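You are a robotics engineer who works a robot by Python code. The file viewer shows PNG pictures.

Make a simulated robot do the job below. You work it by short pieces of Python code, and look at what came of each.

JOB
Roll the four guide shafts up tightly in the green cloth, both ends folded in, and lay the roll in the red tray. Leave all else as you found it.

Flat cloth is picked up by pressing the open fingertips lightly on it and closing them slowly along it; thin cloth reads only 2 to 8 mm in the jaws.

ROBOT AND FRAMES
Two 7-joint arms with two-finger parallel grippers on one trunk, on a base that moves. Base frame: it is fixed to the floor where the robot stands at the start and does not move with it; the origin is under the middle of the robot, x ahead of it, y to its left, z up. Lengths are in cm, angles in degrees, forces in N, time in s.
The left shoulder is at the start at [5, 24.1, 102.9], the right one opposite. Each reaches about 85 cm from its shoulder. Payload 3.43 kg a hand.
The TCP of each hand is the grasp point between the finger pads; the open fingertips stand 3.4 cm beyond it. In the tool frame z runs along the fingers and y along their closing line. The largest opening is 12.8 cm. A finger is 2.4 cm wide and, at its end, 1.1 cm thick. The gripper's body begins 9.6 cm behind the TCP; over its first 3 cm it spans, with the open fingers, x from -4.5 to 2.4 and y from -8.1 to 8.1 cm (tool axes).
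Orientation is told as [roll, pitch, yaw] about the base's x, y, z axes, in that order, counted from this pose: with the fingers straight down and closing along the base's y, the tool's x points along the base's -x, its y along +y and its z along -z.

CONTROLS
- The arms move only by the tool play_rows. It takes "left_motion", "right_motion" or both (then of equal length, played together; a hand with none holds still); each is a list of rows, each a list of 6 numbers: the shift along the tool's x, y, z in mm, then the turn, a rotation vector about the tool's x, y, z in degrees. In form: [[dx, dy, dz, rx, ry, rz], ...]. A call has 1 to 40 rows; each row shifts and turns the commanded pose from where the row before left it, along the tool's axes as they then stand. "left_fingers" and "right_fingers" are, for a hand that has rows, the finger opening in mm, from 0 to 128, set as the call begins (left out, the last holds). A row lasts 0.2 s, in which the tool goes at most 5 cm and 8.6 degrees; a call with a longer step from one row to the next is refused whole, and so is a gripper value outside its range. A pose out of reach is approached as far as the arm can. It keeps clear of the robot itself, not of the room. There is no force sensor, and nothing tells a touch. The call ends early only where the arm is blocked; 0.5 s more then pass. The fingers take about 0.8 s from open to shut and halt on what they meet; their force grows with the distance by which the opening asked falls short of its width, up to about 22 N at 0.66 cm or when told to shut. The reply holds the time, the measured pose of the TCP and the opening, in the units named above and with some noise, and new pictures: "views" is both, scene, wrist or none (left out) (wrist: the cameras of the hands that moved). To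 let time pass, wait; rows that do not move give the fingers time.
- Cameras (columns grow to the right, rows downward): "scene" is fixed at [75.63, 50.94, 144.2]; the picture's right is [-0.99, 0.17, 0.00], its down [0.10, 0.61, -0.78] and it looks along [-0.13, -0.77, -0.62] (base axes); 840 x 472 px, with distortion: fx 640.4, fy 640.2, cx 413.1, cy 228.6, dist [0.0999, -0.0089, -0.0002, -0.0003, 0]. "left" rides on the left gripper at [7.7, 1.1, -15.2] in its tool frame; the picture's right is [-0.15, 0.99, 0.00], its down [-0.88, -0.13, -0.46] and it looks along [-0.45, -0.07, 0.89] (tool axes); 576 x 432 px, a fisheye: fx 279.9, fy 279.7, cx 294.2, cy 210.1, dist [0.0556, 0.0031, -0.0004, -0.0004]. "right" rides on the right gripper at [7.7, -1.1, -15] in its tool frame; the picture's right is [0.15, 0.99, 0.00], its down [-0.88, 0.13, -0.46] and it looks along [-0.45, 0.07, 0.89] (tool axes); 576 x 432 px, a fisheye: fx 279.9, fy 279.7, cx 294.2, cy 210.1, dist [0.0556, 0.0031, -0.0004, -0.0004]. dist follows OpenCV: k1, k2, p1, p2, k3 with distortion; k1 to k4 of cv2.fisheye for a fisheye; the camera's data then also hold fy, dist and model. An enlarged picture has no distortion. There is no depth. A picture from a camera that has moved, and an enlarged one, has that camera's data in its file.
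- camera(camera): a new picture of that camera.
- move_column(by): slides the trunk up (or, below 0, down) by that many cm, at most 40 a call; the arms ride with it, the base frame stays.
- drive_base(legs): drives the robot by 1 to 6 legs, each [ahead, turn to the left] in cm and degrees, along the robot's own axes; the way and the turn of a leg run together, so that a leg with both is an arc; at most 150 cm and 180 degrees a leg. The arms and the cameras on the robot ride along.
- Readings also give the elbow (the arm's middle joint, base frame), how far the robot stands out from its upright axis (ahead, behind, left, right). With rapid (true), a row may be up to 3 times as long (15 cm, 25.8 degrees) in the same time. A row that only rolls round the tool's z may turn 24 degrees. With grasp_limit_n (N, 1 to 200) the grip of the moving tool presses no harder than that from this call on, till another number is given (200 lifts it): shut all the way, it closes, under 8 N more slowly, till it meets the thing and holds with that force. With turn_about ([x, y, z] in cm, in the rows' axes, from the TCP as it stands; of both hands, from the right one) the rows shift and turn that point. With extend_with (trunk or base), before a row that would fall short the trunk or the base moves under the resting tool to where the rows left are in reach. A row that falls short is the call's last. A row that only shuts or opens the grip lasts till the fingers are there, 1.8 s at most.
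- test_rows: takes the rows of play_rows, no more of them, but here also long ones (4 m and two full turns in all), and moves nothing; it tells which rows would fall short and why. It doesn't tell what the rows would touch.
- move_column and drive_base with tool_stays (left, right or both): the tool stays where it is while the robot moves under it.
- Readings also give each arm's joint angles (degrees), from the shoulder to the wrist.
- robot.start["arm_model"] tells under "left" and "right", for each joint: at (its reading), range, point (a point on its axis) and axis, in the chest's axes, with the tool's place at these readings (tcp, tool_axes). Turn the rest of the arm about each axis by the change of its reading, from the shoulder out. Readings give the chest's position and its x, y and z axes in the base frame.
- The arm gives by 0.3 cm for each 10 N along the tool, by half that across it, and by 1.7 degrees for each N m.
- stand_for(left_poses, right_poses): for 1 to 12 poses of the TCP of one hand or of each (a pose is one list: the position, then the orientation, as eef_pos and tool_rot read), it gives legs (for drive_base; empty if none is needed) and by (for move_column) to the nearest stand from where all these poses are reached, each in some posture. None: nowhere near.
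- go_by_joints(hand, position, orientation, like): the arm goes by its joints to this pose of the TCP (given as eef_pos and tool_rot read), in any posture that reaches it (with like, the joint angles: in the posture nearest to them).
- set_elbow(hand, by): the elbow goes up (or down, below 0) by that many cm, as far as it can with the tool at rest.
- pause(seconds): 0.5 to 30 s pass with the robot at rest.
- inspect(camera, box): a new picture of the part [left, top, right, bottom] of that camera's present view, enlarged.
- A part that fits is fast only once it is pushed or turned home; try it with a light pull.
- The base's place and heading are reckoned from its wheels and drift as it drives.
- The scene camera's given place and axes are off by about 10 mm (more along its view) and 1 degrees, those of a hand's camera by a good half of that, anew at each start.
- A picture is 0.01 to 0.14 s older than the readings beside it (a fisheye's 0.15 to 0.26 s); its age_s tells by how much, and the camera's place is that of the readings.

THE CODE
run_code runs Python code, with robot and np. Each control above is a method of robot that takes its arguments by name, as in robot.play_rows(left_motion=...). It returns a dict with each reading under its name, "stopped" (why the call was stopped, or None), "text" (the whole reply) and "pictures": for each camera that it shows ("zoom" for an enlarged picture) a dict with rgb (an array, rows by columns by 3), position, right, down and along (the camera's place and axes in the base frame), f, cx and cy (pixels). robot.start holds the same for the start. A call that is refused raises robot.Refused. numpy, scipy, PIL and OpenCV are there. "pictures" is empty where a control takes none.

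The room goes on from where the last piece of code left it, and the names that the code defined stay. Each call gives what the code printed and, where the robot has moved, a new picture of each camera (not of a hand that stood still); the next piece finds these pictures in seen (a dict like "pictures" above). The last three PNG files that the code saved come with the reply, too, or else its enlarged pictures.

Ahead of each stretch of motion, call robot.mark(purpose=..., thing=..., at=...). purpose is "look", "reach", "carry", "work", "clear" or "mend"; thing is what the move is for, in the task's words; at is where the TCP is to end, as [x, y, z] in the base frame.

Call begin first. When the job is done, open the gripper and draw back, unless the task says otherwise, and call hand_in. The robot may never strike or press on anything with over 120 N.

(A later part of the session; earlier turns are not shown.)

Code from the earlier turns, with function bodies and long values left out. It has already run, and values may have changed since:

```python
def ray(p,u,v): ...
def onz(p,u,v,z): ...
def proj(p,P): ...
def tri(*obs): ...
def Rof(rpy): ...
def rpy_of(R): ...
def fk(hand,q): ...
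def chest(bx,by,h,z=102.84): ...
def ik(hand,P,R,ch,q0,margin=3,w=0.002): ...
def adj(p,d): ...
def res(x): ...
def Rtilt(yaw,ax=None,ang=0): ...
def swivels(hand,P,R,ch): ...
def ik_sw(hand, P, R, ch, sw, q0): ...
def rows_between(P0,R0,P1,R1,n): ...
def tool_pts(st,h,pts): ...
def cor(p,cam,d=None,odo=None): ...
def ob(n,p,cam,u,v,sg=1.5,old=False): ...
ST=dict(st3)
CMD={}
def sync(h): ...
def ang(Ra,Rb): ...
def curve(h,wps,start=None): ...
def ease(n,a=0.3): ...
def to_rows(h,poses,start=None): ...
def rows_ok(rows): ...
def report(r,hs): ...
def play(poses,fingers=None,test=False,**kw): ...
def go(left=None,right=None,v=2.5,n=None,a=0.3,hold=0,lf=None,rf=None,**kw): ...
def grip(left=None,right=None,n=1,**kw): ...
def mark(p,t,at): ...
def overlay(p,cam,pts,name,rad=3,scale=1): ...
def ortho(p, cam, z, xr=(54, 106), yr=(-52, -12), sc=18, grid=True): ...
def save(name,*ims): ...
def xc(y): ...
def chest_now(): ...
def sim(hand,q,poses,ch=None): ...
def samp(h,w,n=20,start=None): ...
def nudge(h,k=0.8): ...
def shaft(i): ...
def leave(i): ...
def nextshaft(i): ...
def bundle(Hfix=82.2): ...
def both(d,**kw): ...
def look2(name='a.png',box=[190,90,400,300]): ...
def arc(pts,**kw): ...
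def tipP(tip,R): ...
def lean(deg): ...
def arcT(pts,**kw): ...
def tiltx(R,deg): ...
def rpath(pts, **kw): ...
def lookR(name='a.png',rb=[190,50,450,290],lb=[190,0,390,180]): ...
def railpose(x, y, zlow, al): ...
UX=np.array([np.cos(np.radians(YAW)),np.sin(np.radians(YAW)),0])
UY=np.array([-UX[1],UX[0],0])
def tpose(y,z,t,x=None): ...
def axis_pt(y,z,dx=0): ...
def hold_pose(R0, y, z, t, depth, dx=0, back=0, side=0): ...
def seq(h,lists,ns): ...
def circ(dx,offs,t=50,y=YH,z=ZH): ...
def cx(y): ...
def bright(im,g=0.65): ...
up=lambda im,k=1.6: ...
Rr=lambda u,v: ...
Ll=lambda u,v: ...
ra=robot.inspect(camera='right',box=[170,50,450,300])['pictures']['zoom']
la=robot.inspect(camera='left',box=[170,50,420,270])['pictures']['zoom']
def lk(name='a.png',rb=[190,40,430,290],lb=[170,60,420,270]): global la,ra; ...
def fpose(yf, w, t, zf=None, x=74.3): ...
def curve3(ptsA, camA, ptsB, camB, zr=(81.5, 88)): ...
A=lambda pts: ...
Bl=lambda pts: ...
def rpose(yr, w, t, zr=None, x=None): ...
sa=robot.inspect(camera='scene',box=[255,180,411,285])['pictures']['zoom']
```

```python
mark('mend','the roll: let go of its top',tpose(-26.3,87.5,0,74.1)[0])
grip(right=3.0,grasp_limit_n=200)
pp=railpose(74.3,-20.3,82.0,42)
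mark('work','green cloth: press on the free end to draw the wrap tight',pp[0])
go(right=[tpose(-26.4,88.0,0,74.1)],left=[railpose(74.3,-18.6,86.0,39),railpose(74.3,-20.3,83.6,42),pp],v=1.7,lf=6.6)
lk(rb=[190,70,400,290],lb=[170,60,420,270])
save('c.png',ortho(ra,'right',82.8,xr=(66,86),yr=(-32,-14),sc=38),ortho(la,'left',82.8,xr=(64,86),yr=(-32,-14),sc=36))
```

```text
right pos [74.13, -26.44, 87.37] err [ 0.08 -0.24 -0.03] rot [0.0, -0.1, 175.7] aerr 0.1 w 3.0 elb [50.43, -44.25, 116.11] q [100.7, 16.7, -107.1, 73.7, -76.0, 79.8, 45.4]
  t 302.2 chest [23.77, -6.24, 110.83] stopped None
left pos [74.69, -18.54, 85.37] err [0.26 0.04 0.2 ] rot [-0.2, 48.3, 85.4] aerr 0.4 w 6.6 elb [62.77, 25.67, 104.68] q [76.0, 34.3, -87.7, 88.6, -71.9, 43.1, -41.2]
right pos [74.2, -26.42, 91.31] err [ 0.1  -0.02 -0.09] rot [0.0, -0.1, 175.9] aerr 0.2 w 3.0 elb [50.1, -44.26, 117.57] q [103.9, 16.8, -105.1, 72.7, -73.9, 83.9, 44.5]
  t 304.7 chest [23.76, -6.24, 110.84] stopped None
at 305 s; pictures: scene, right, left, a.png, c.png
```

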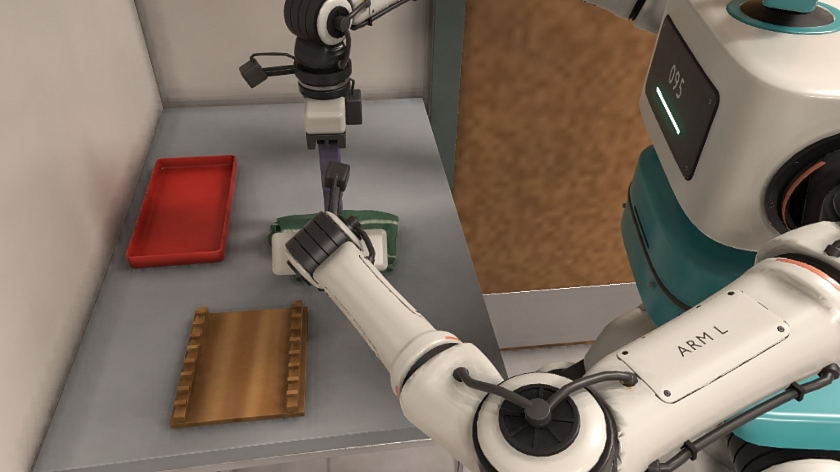

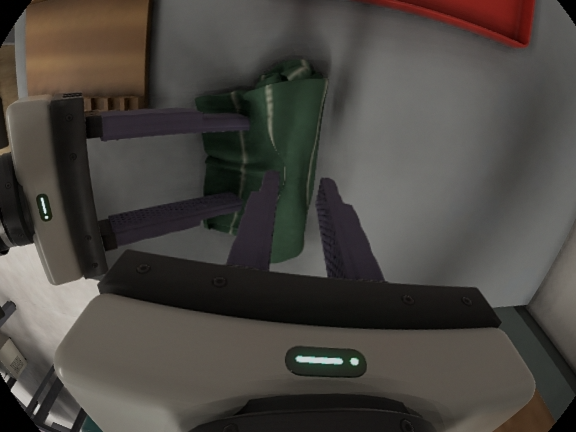

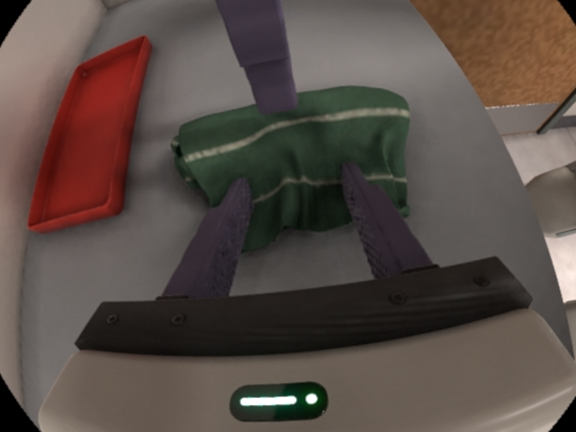

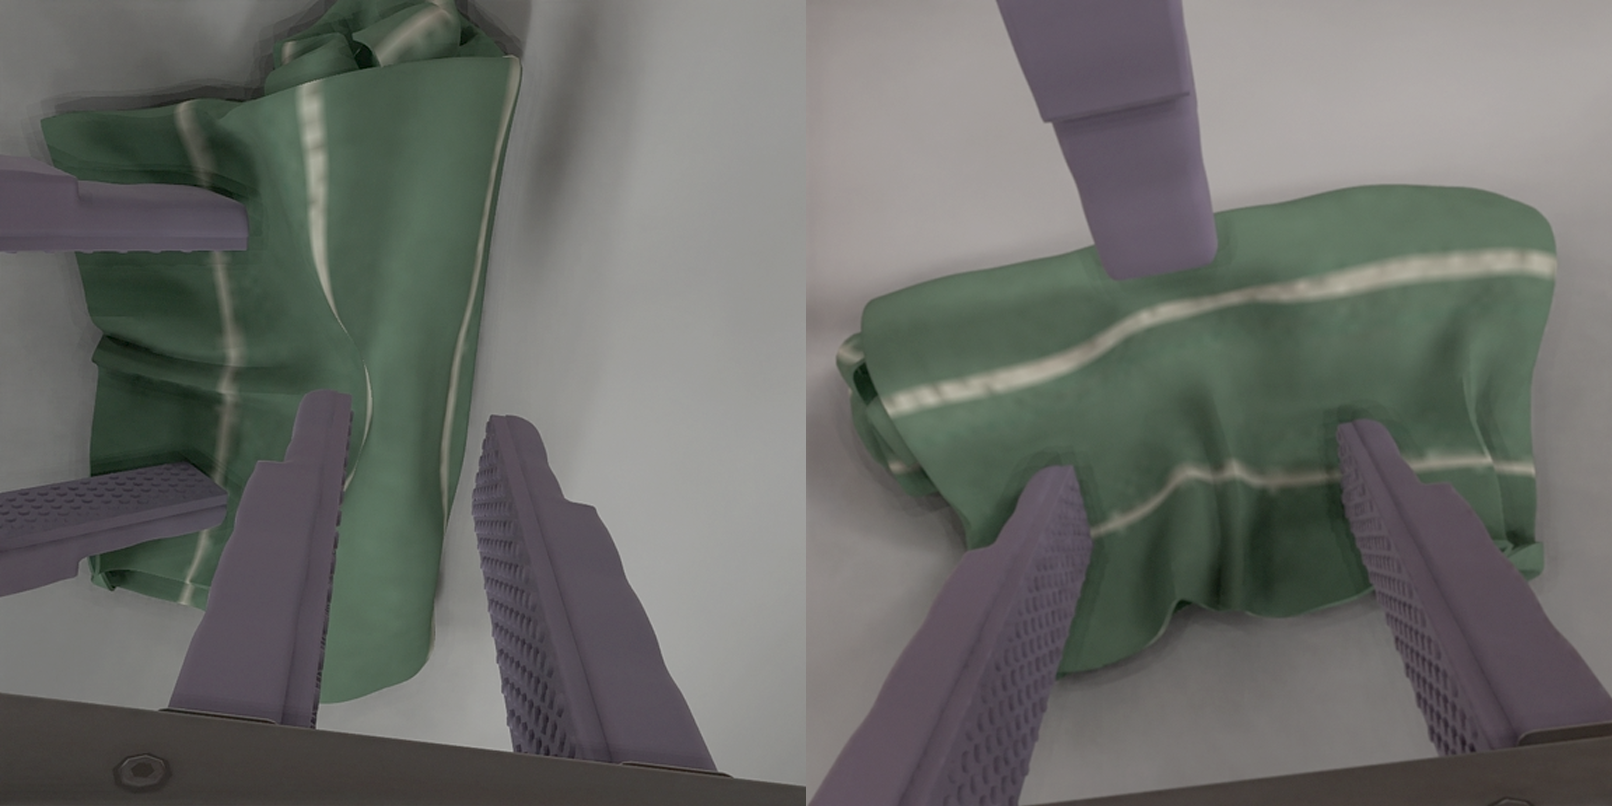

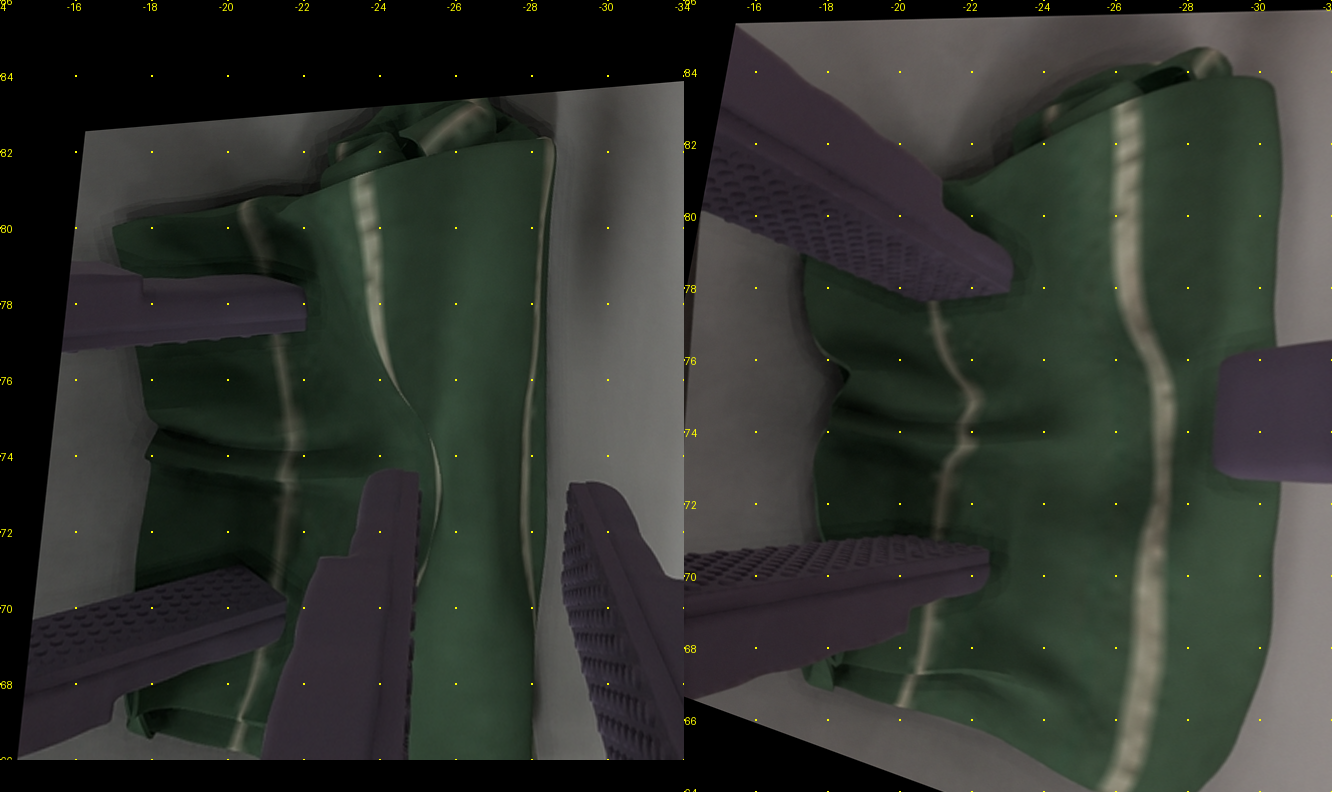

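```python
R_=cor(ra,'right'); L_=cor(la,'left'); k=1.4
print('s4',curve3(A([(313,130),(318,240),(340,322),(370,400),(362,450)]),R_,Bl([(885,407),(980,385),(1070,360),(1140,318),(1240,298),(1330,280),(1420,266),(1500,260),(1555,266)]),L_))
go(left=[CMD['left'][0]+2.0*UY+0.3*UX],n=6,a=0.25)
lk(rb=[180,50,400,290],lb=[170,40,420,260])
save('c.png',ortho(ra,'right',82.8,xr=(64,86),yr=(-32,-14),sc=36),ortho(la,'left',82.8,xr=(64,86),yr=(-32,-14),sc=36))
```

```text
s4 [[ 80.56 -23.9   85.84   0.63]
 [ 78.22 -24.1   85.68   0.1 ]
 [ 76.27 -24.7   85.39   0.49]
 [ 74.16 -25.56  84.86   0.17]
 [ 72.79 -25.45  84.96   0.56]]
left pos [74.96, -16.63, 85.34] err [ 0.08 -0.02  0.17] rot [-0.1, 48.4, 85.3] aerr 0.5 w 6.61 elb [62.29, 27.22, 104.25] q [75.3, 37.2, -86.6, 89.5, -70.5, 44.3, -43.8]
  t 306.2 chest [23.76, -6.24, 110.84] stopped None
at 306 s; pictures: scene, left, a.png, c.png
```

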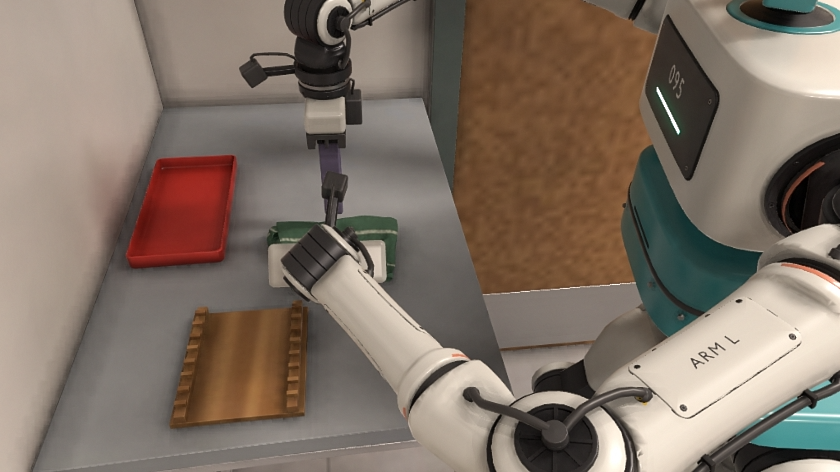

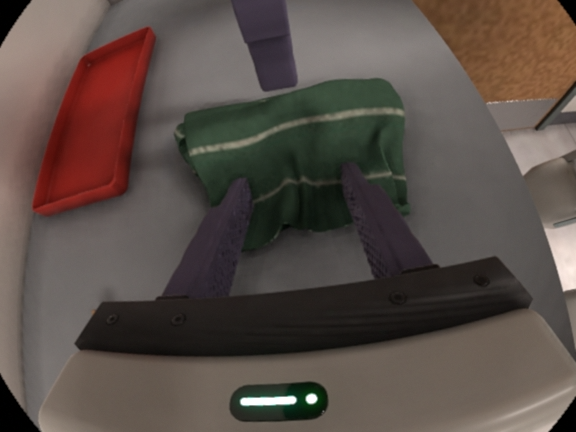

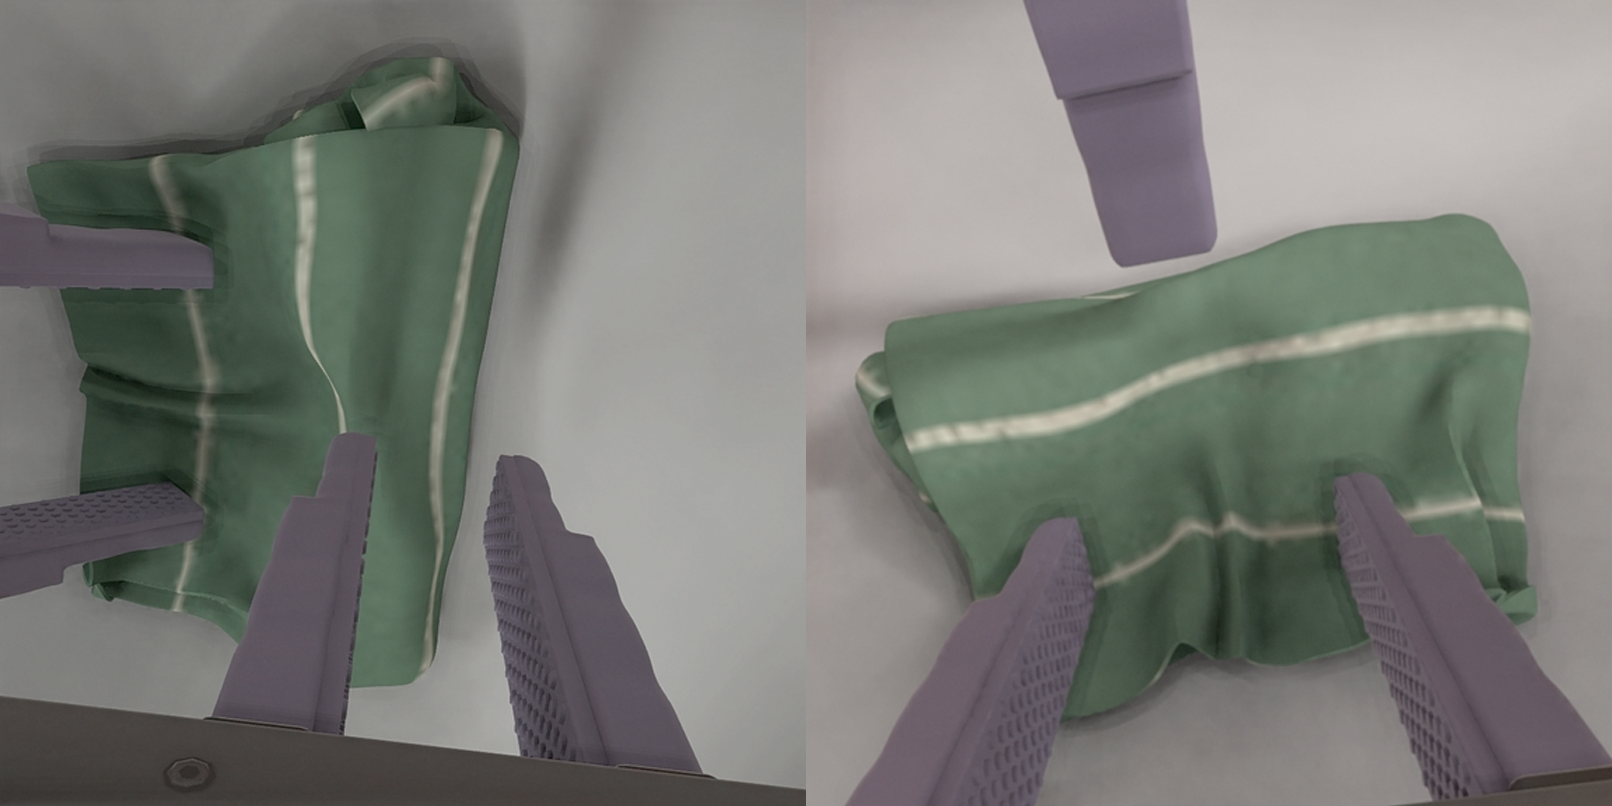

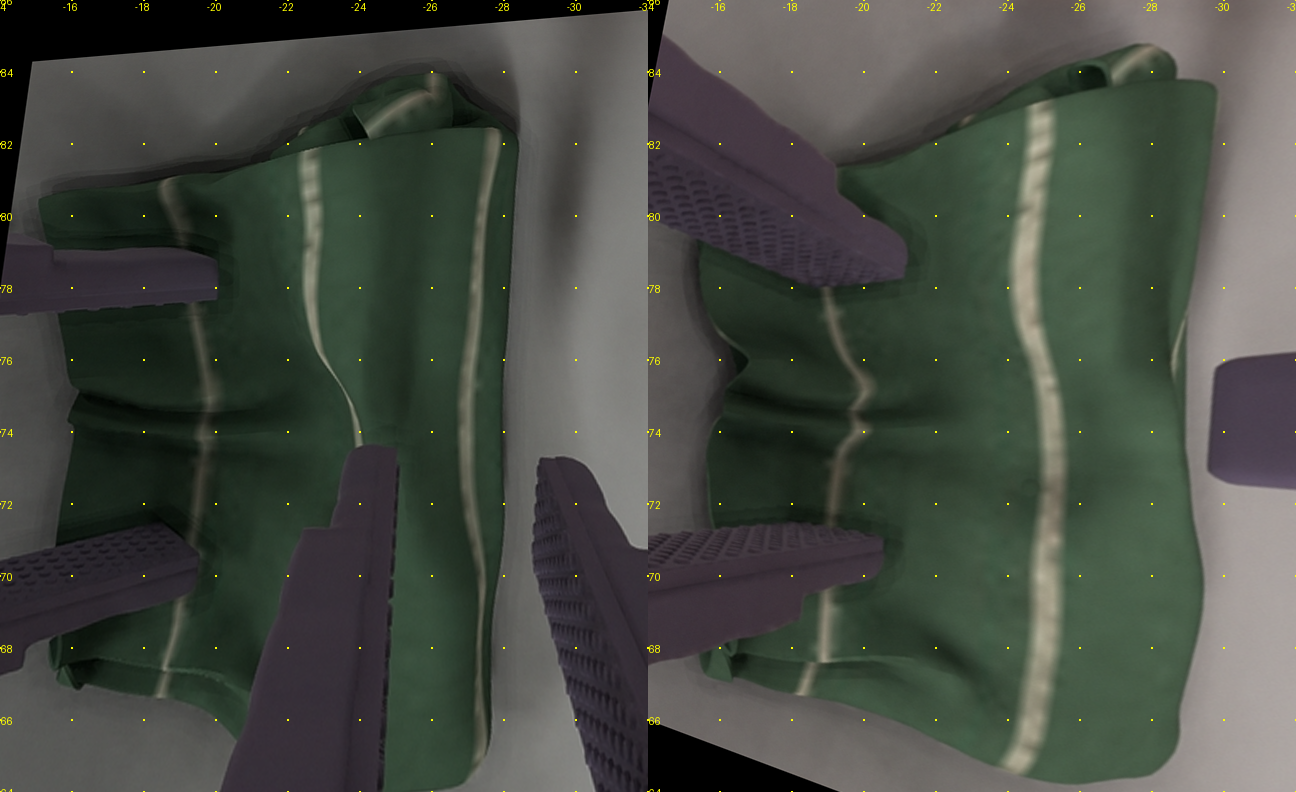

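```python
R_=cor(ra,'right'); L_=cor(la,'left'); k=1.4
print('s4',curve3(A([(304,140),(305,230),(305,320),(325,375),(342,425)]),R_,Bl([(908,440),(990,432),(1080,412),(1160,378),(1240,352),(1330,340),(1420,322),(1490,315),(1528,322)]),L_))
print('s3',curve3(A([(470,250),(460,300),(452,350),(445,390)]),R_,Bl([(1070,297),(1100,297),(1140,292)]),L_))
print('top sil',curve3(A([(492,135),(470,250),(445,390),(435,480),(436,580),(428,660)]),R_,Bl([(892,322),(1000,308),(1100,296),(1200,268),(1300,235),(1400,222),(1460,214)]),L_))
sa=robot.inspect(camera='scene',box=[255,190,411,285])['pictures']['zoom']; save('b.png',bright(sa['rgb']))
rz=robot.inspect(camera='right',box=[235,50,335,130])['pictures']['zoom']; lz=robot.inspect(camera='left',box=[160,100,240,190])['pictures']['zoom']
save('a.png',up(bright(rz['rgb']),1.3),up(bright(lz['rgb']),1.3))
```

```text
s4 [[ 81.79 -22.91  85.35   0.25]
 [ 79.7  -22.92  84.9    0.55]
 [ 77.4  -22.96  84.83   0.57]
 [ 75.85 -23.53  84.54   0.6 ]
 [ 74.31 -24.05  84.21   0.6 ]]
s3 [[ 79.38 -27.34  83.3   50.88]
 [ 78.15 -27.15  84.11  23.2 ]
 [ 76.87 -27.04  84.64   0.13]
 [ 75.67 -26.96  84.44   0.08]]
top sil [[ 82.28 -27.46  84.93   0.52]
 [ 79.56 -27.23  84.8    0.25]
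 [ 75.73 -26.95  84.64   0.27]
 [ 73.03 -26.91  84.8    0.32]
 [ 69.57 -27.27  84.64   0.29]
 [ 66.17 -27.32  84.15   0.34]]
at 306 s; pictures: b.png, a.png
```

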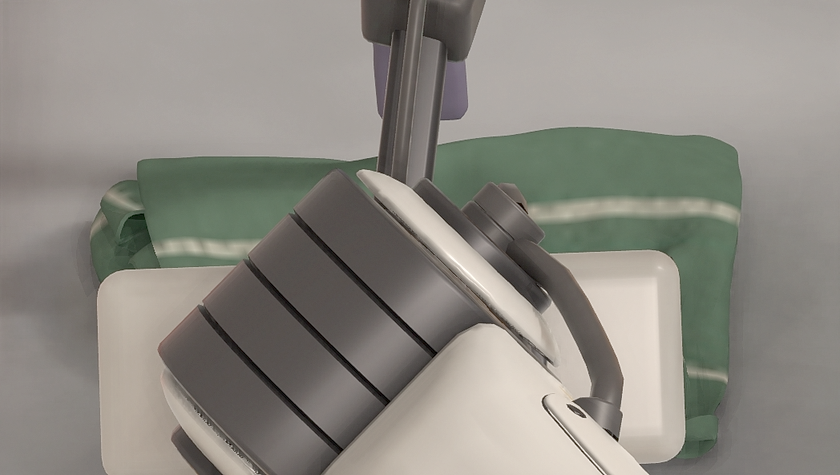

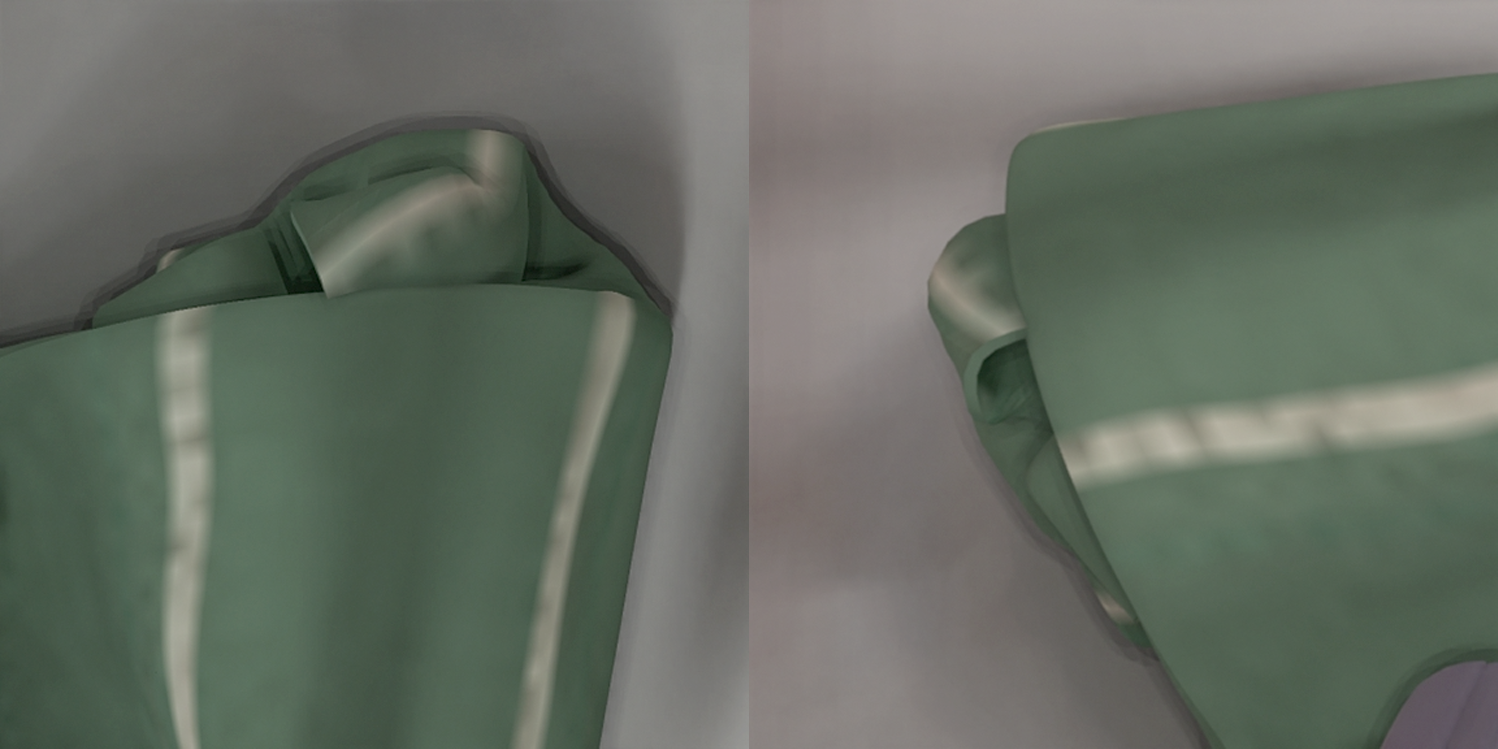

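```python
mark('reach','the roll',tpose(-25.75,82.27,1.5,74.1)[0])
go(left=[railpose(74.7,-17.3,84.5,40),railpose(74.6,-12.5,88.5,30)],right=[tpose(-25.65,86.0,0.5,74.1),tpose(-25.65,82.27,1.5,74.1)],n=11,rf=5.9,grasp_limit_n=200)
grip(right=4.8)
go(right=[tpose(-25.8,82.25,1.5,74.1)],n=2,a=0,hold=4,rf=0,grasp_limit_n=20)
lk(rb=[190,40,400,290],lb=[190,60,400,230])
```

```text
left pos [75.04, -10.13, 91.21] err [ 0.26  0.03 -0.03] rot [-0.3, 60.1, 85.3] aerr 0.2 w 6.61 elb [58.4, 33.95, 103.83] q [69.5, 51.4, -76.3, 96.4, -55.1, 46.0, -58.7]
right pos [74.14, -25.71, 85.81] err [0.05 0.03 0.14] rot [-1.6, -0.1, 175.8] aerr 0.2 w 5.88 elb [50.85, -44.07, 114.9] q [98.4, 16.7, -106.7, 73.3, -76.8, 77.8, 45.4]
  t 309.0 chest [23.78, -6.24, 110.87] stopped None
right pos [74.14, -25.69, 85.83] err [0.05 0.05 0.16] rot [-1.6, -0.1, 175.8] aerr 0.2 w 4.82 elb [50.64, -44.51, 114.86] q [98.4, 16.7, -106.7, 73.4, -76.8, 77.8, 45.3]
  t 310.8 chest [23.78, -6.24, 110.87] stopped None
right pos [74.31, -25.87, 85.72] err [0.22 0.02 0.07] rot [-1.6, 0.0, 175.8] aerr 0.1 w 3.78 elb [50.49, -44.72, 114.77] q [98.4, 17.0, -106.7, 73.6, -76.9, 77.7, 45.4]
  t 312.6 chest [23.77, -6.22, 110.87] stopped None
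at 313 s; pictures: scene, right, left, a.png
```

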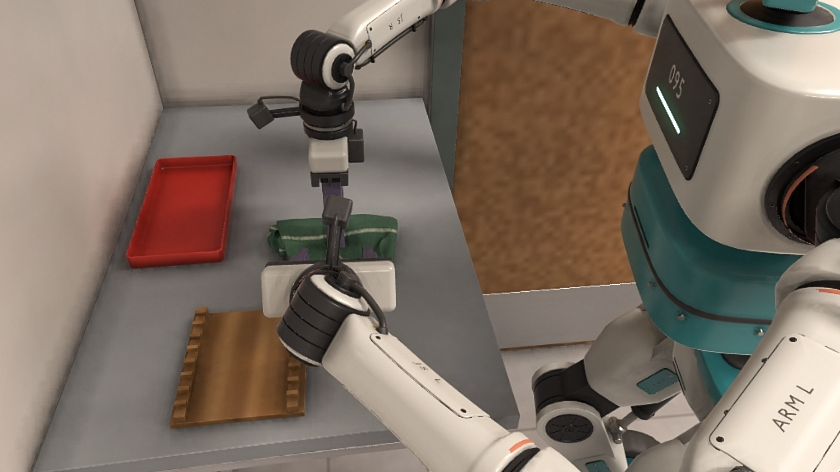

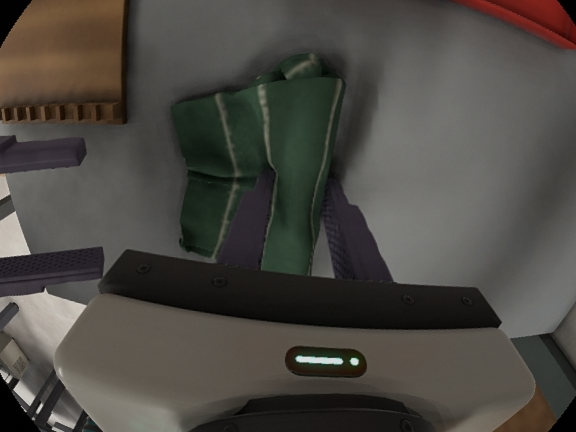

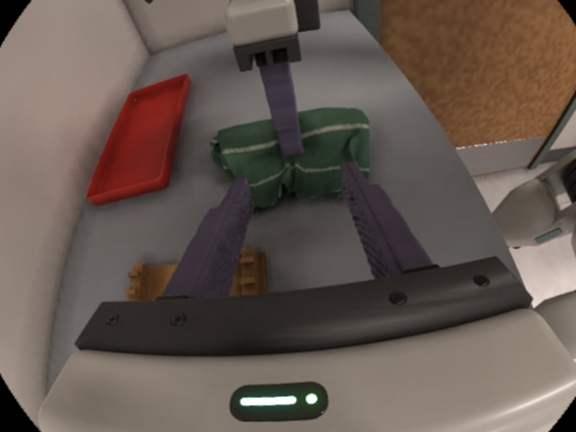

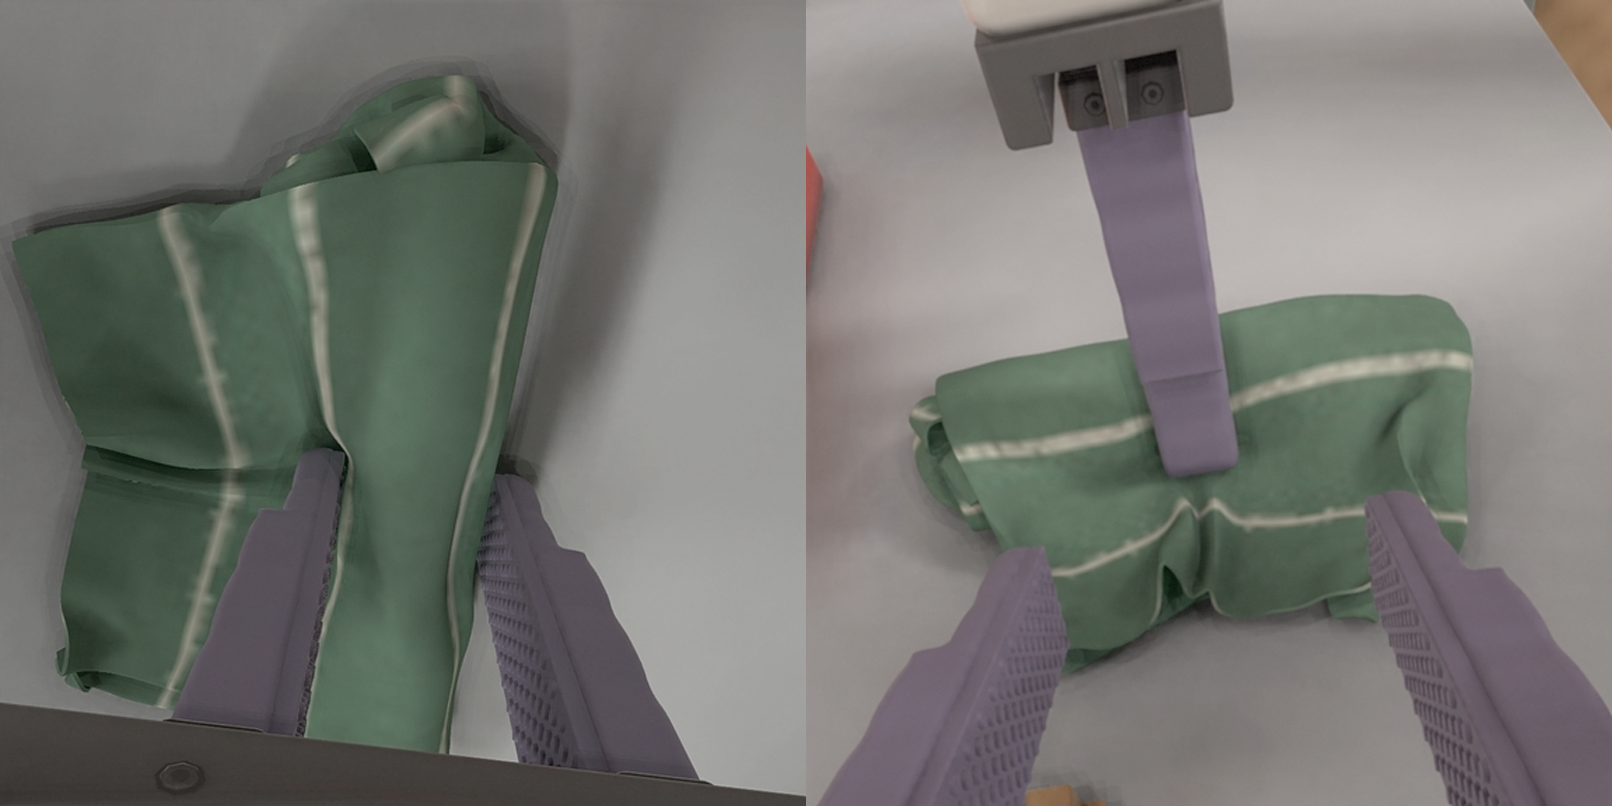

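```python
mark('carry','the roll: lift it to turn the free end under',tpose(-25.8,83.55,0,74.1)[0])
go(right=[tpose(-25.8,83.55,0.5,74.1)],n=12,a=0.1,hold=1)
lk(rb=[190,40,400,290],lb=[190,60,400,230])
```

```text
right pos [74.12, -25.85, 86.89] err [ 0.02 -0.02 -0.06] rot [-0.3, -0.1, 175.7] aerr 0.2 w 2.59 elb [50.68, -44.02, 115.39] q [99.7, 16.2, -106.5, 73.4, -76.7, 79.5, 45.9]
  t 315.4 chest [23.81, -6.25, 110.87] stopped None
at 316 s; pictures: scene, right, a.png
```

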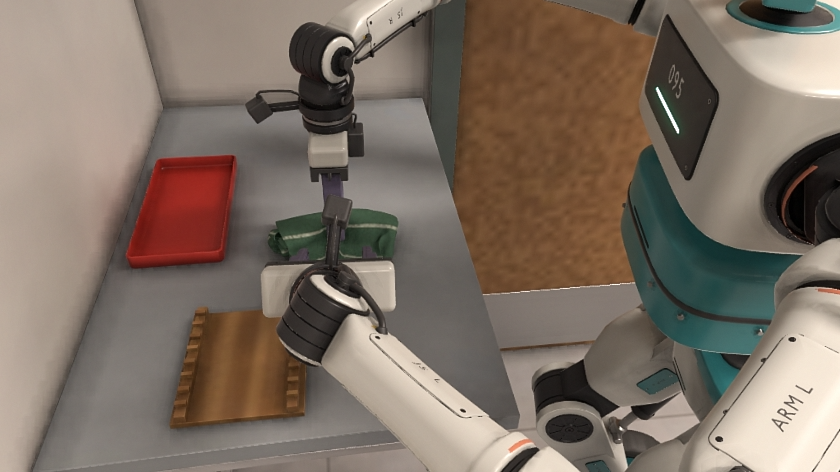

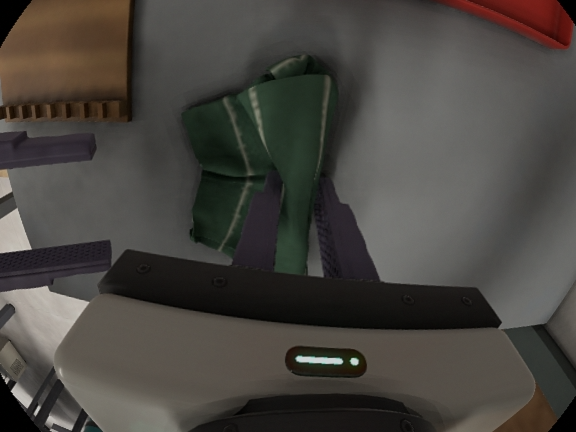

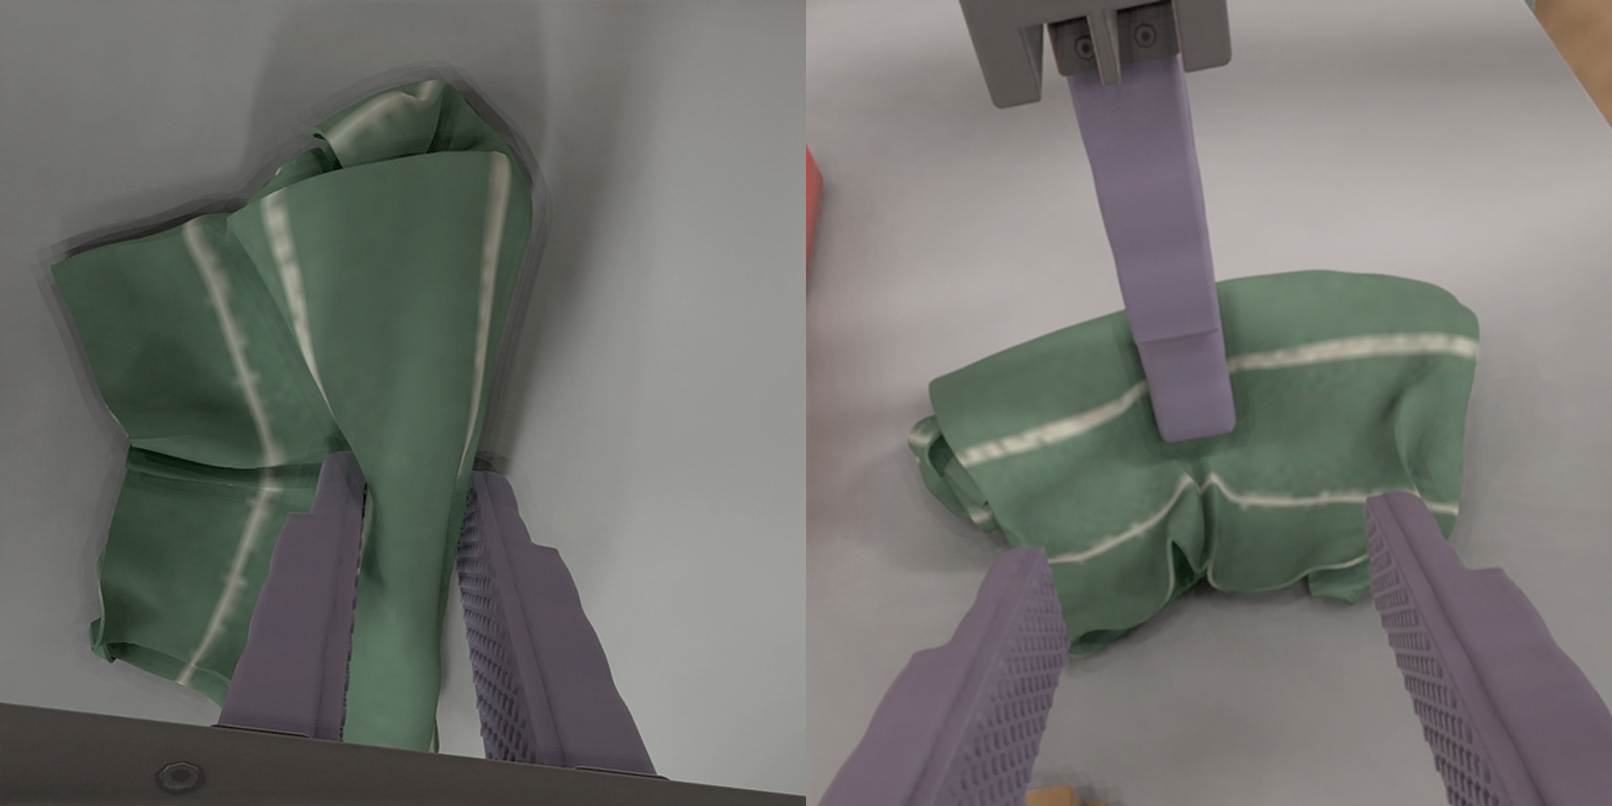

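```python
go(right=[tpose(-25.8,85.0,0,74.1)],n=13,a=0.1,hold=1)
lk(rb=[190,40,400,290],lb=[190,60,400,230])
sa=robot.inspect(camera='scene',box=[255,180,411,285])['pictures']['zoom']; save('b.png',bright(sa['rgb']))
```

```text
right pos [74.3, -25.91, 87.97] err [ 0.2  -0.11 -0.43] rot [0.1, -0.3, 175.7] aerr 0.3 w 1.48 elb [50.61, -43.83, 116.61] q [101.8, 15.7, -107.5, 72.9, -74.7, 80.3, 45.4]
  t 319.0 chest [23.59, -6.19, 110.8] stopped None
at 319 s; pictures: scene, right, a.png, b.png
```

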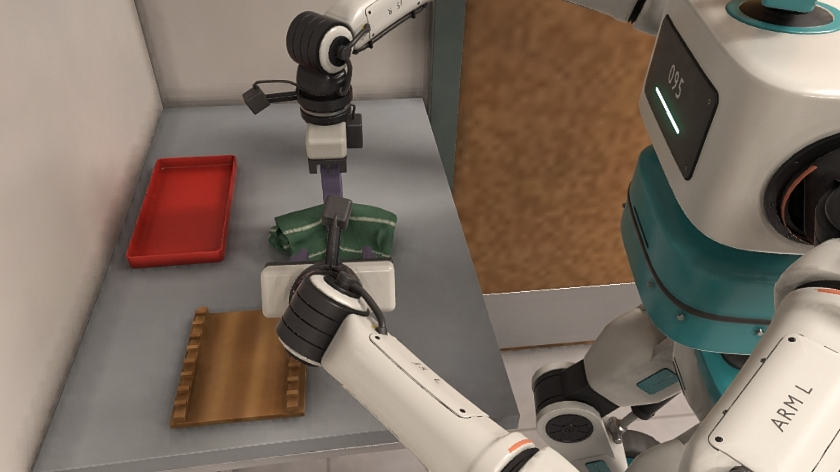

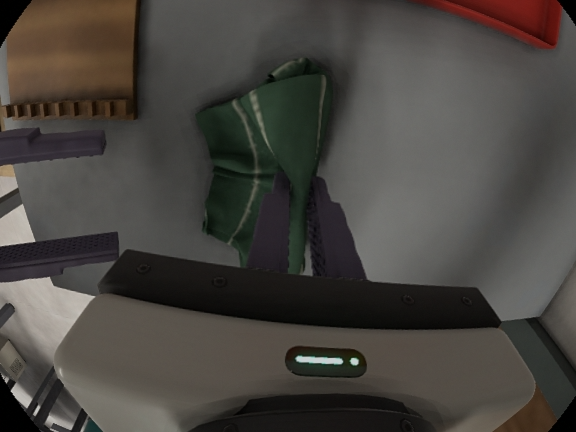

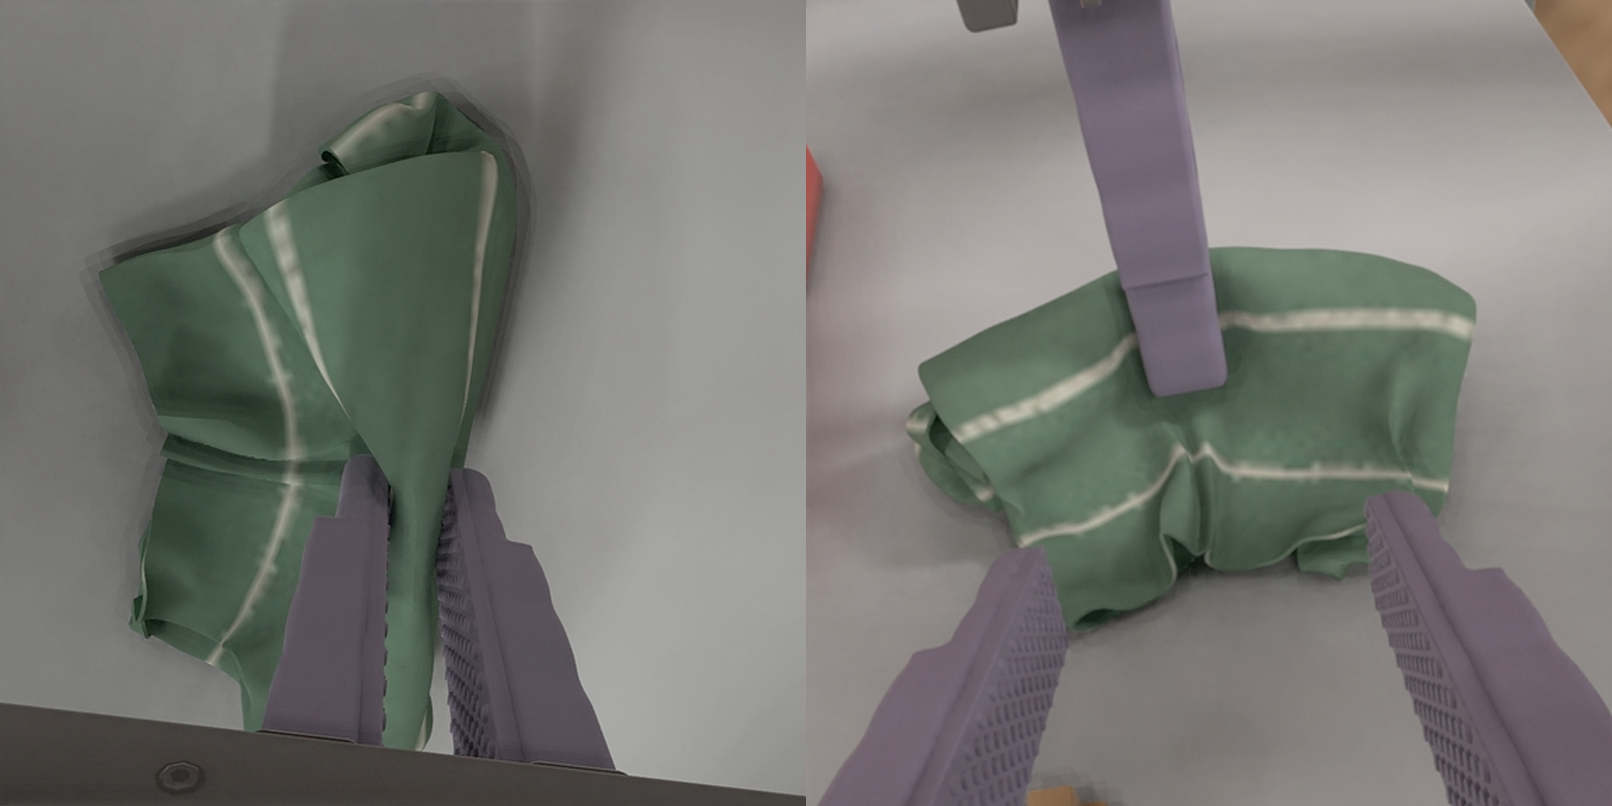

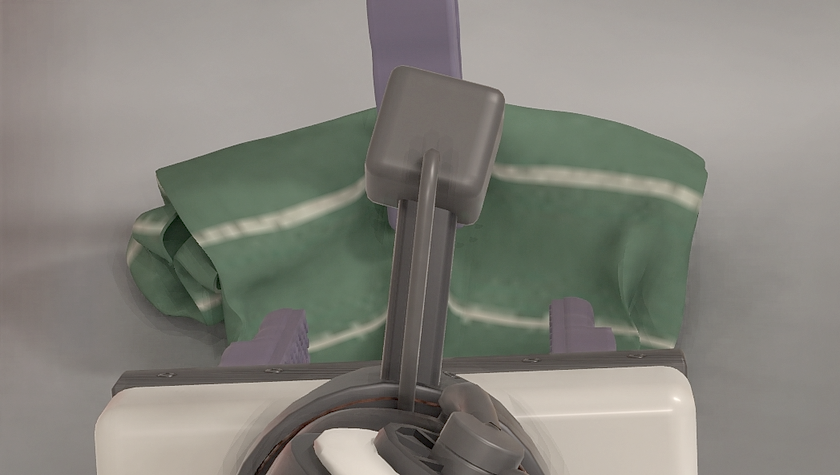

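```python
mark('carry','the roll: lift it to turn the free end under',tpose(-33,90.3,0,73.7)[0])
go(right=[tpose(-26.5,86.8,0,74.1),tpose(-30,89.3,0,73.9),tpose(-33,90.3,0,73.7)],n=16,a=0.3)
lk(rb=[190,40,400,290],lb=[200,10,390,190])
sa=robot.inspect(camera='scene',box=[255,150,411,265])['pictures']['zoom']; save('b.png',bright(sa['rgb']))
```

```text
right pos [73.77, -33.06, 93.45] err [ 0.07 -0.06 -0.25] rot [0.1, -0.2, 175.7] aerr 0.2 w 1.48 elb [47.94, -47.86, 118.74] q [106.6, 24.6, -105.7, 73.8, -73.1, 86.4, 37.9]
  t 322.4 chest [23.58, -6.21, 110.8] stopped None
at 324 s; pictures: scene, right, a.png, b.png
```

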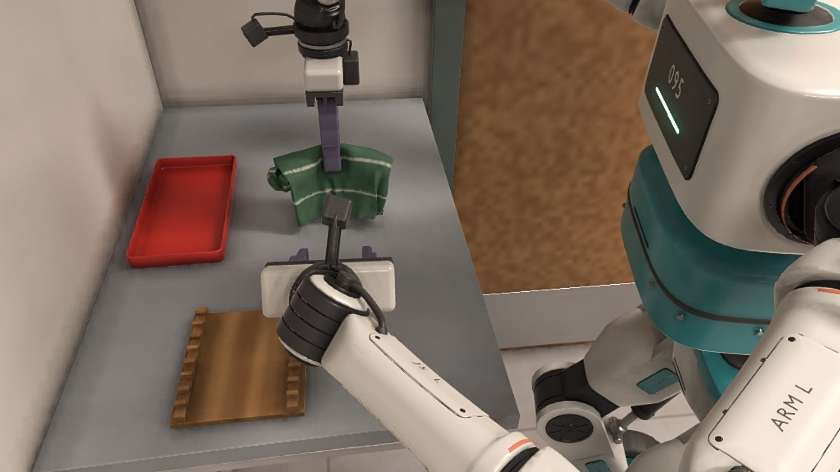

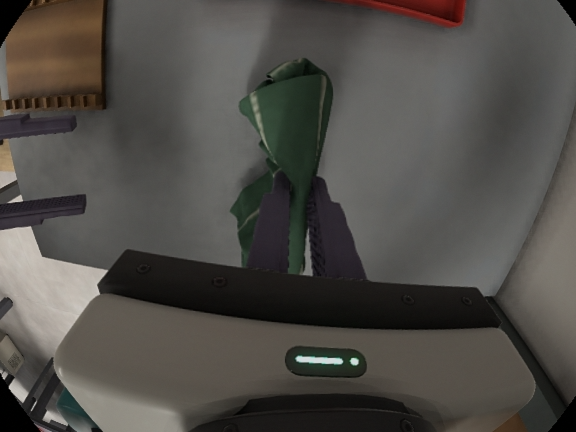

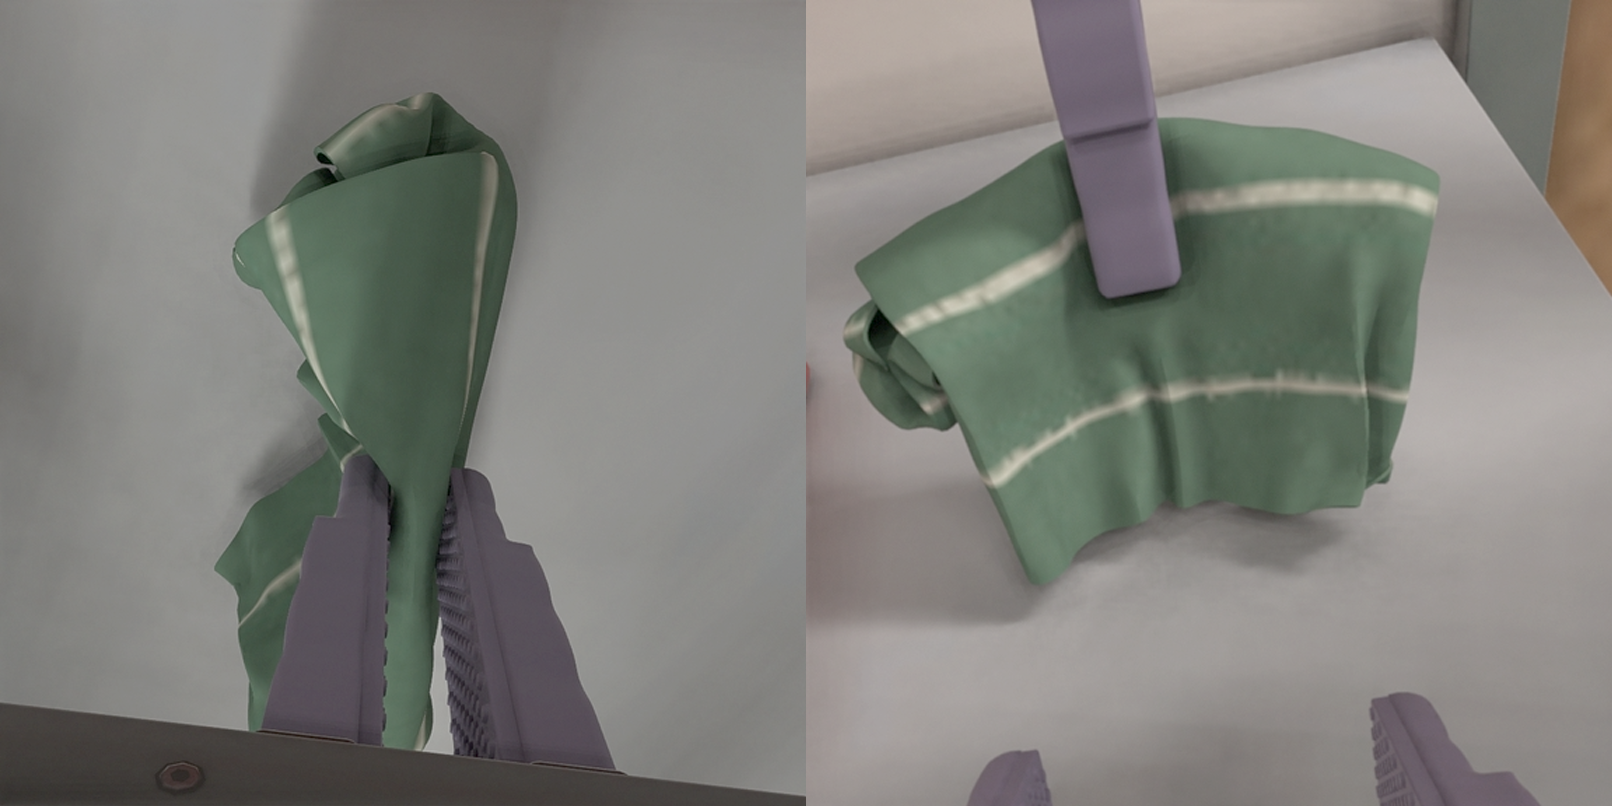

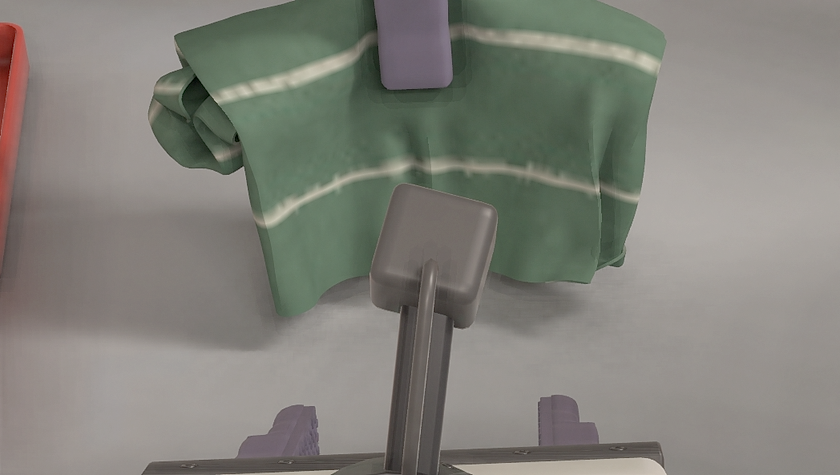

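```python
R_=cor(ra,'right'); L_=cor(la,'left'); S_=cor(sa,'scene'); k=1.4
print('near corner (pleat)',tri(Rr(216,568),Ll(1360,505)),tri(Ll(1360,505),(S_,590,282)))
print('far corner',tri(Rr(298,372),Ll(1038,585)),tri(Ll(1038,585),(S_,285,317)))
print('s5 far end',tri(Rr(236,255),Ll(992,484)),tri(Ll(992,484),(S_,260,222)))
print('s5 mid',tri(Rr(343,462),Ll(1160,392)),tri(Ll(1160,392),(S_,425,165)))
print('end mid',tri(Rr(320,415),Ll(1145,522)))
print('s4 far end',tri(Rr(277,210),Ll(903,330)))
print('far tip s2',tri(Rr(420,97),Ll(850,338)),tri(Rr(420,97),(S_,158,103)))
print('near top corner',tri(Ll(1437,205),(S_,658,65)))
```

```text
near corner (pleat) (array([ 68.44, -26.68,  84.96]), [0.02, 0.02]) (array([ 68.4 , -26.73,  84.62]), [0.24, 0.24])
far corner (array([ 77.42, -28.69,  83.96]), [2.06, 2.06]) (array([ 79.25, -27.57,  83.53]), [0.3, 0.3])
s5 far end (array([ 79.43, -27.97,  87.69]), [0.13, 0.13]) (array([ 79.67, -27.92,  87.42]), [0.25, 0.25])
s5 mid (array([ 73.83, -31.07,  87.57]), [0.09, 0.09]) (array([ 74.02, -25.41,  90.83]), [0.04, 0.04])
end mid (array([ 74.7 , -29.95,  83.95]), [0.66, 0.66])
s4 far end (array([ 80.72, -29.61,  91.84]), [0.02, 0.02])
far tip s2 (array([ 83.03, -32.45,  90.64]), [0.06, 0.06]) (array([ 83.12, -32.47,  89.34]), [0.06, 0.06])
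near top corner (array([ 65.88, -28.08,  92.52]), [0.07, 0.07])
at 324 s; pictures: none, as the robot has not moved
```

```python
mark('mend','the roll: set it down to wrap it again more tightly',tpose(-34.0,83.85,0,73.65)[0])
go(right=[tpose(-33.3,87.0,0,73.7),tpose(-33.8,84.7,0,73.65)],n=9,a=0.3)
go(right=[tpose(-34.05,83.8,0,73.65)],n=7,a=0.2)
lk(rb=[190,40,400,290],lb=[200,30,390,190])
```

```text
right pos [73.71, -33.96, 87.96] err [ 0.06 -0.16 -0.14] rot [0.1, -0.3, 175.7] aerr 0.3 w 1.48 elb [48.04, -48.63, 115.91] q [101.5, 25.8, -107.6, 75.1, -76.6, 81.0, 37.8]
  t 325.7 chest [23.58, -6.21, 110.8] stopped None
right pos [73.77, -34.03, 87.52] err [0.12 0.02 0.32] rot [-0.1, 0.1, 175.5] aerr 0.2 w 1.48 elb [47.91, -48.86, 115.96] q [100.9, 26.2, -107.7, 75.2, -77.0, 80.3, 37.8]
  t 327.4 chest [23.52, -6.22, 110.84] stopped None
at 327 s; pictures: scene, right, a.png
```

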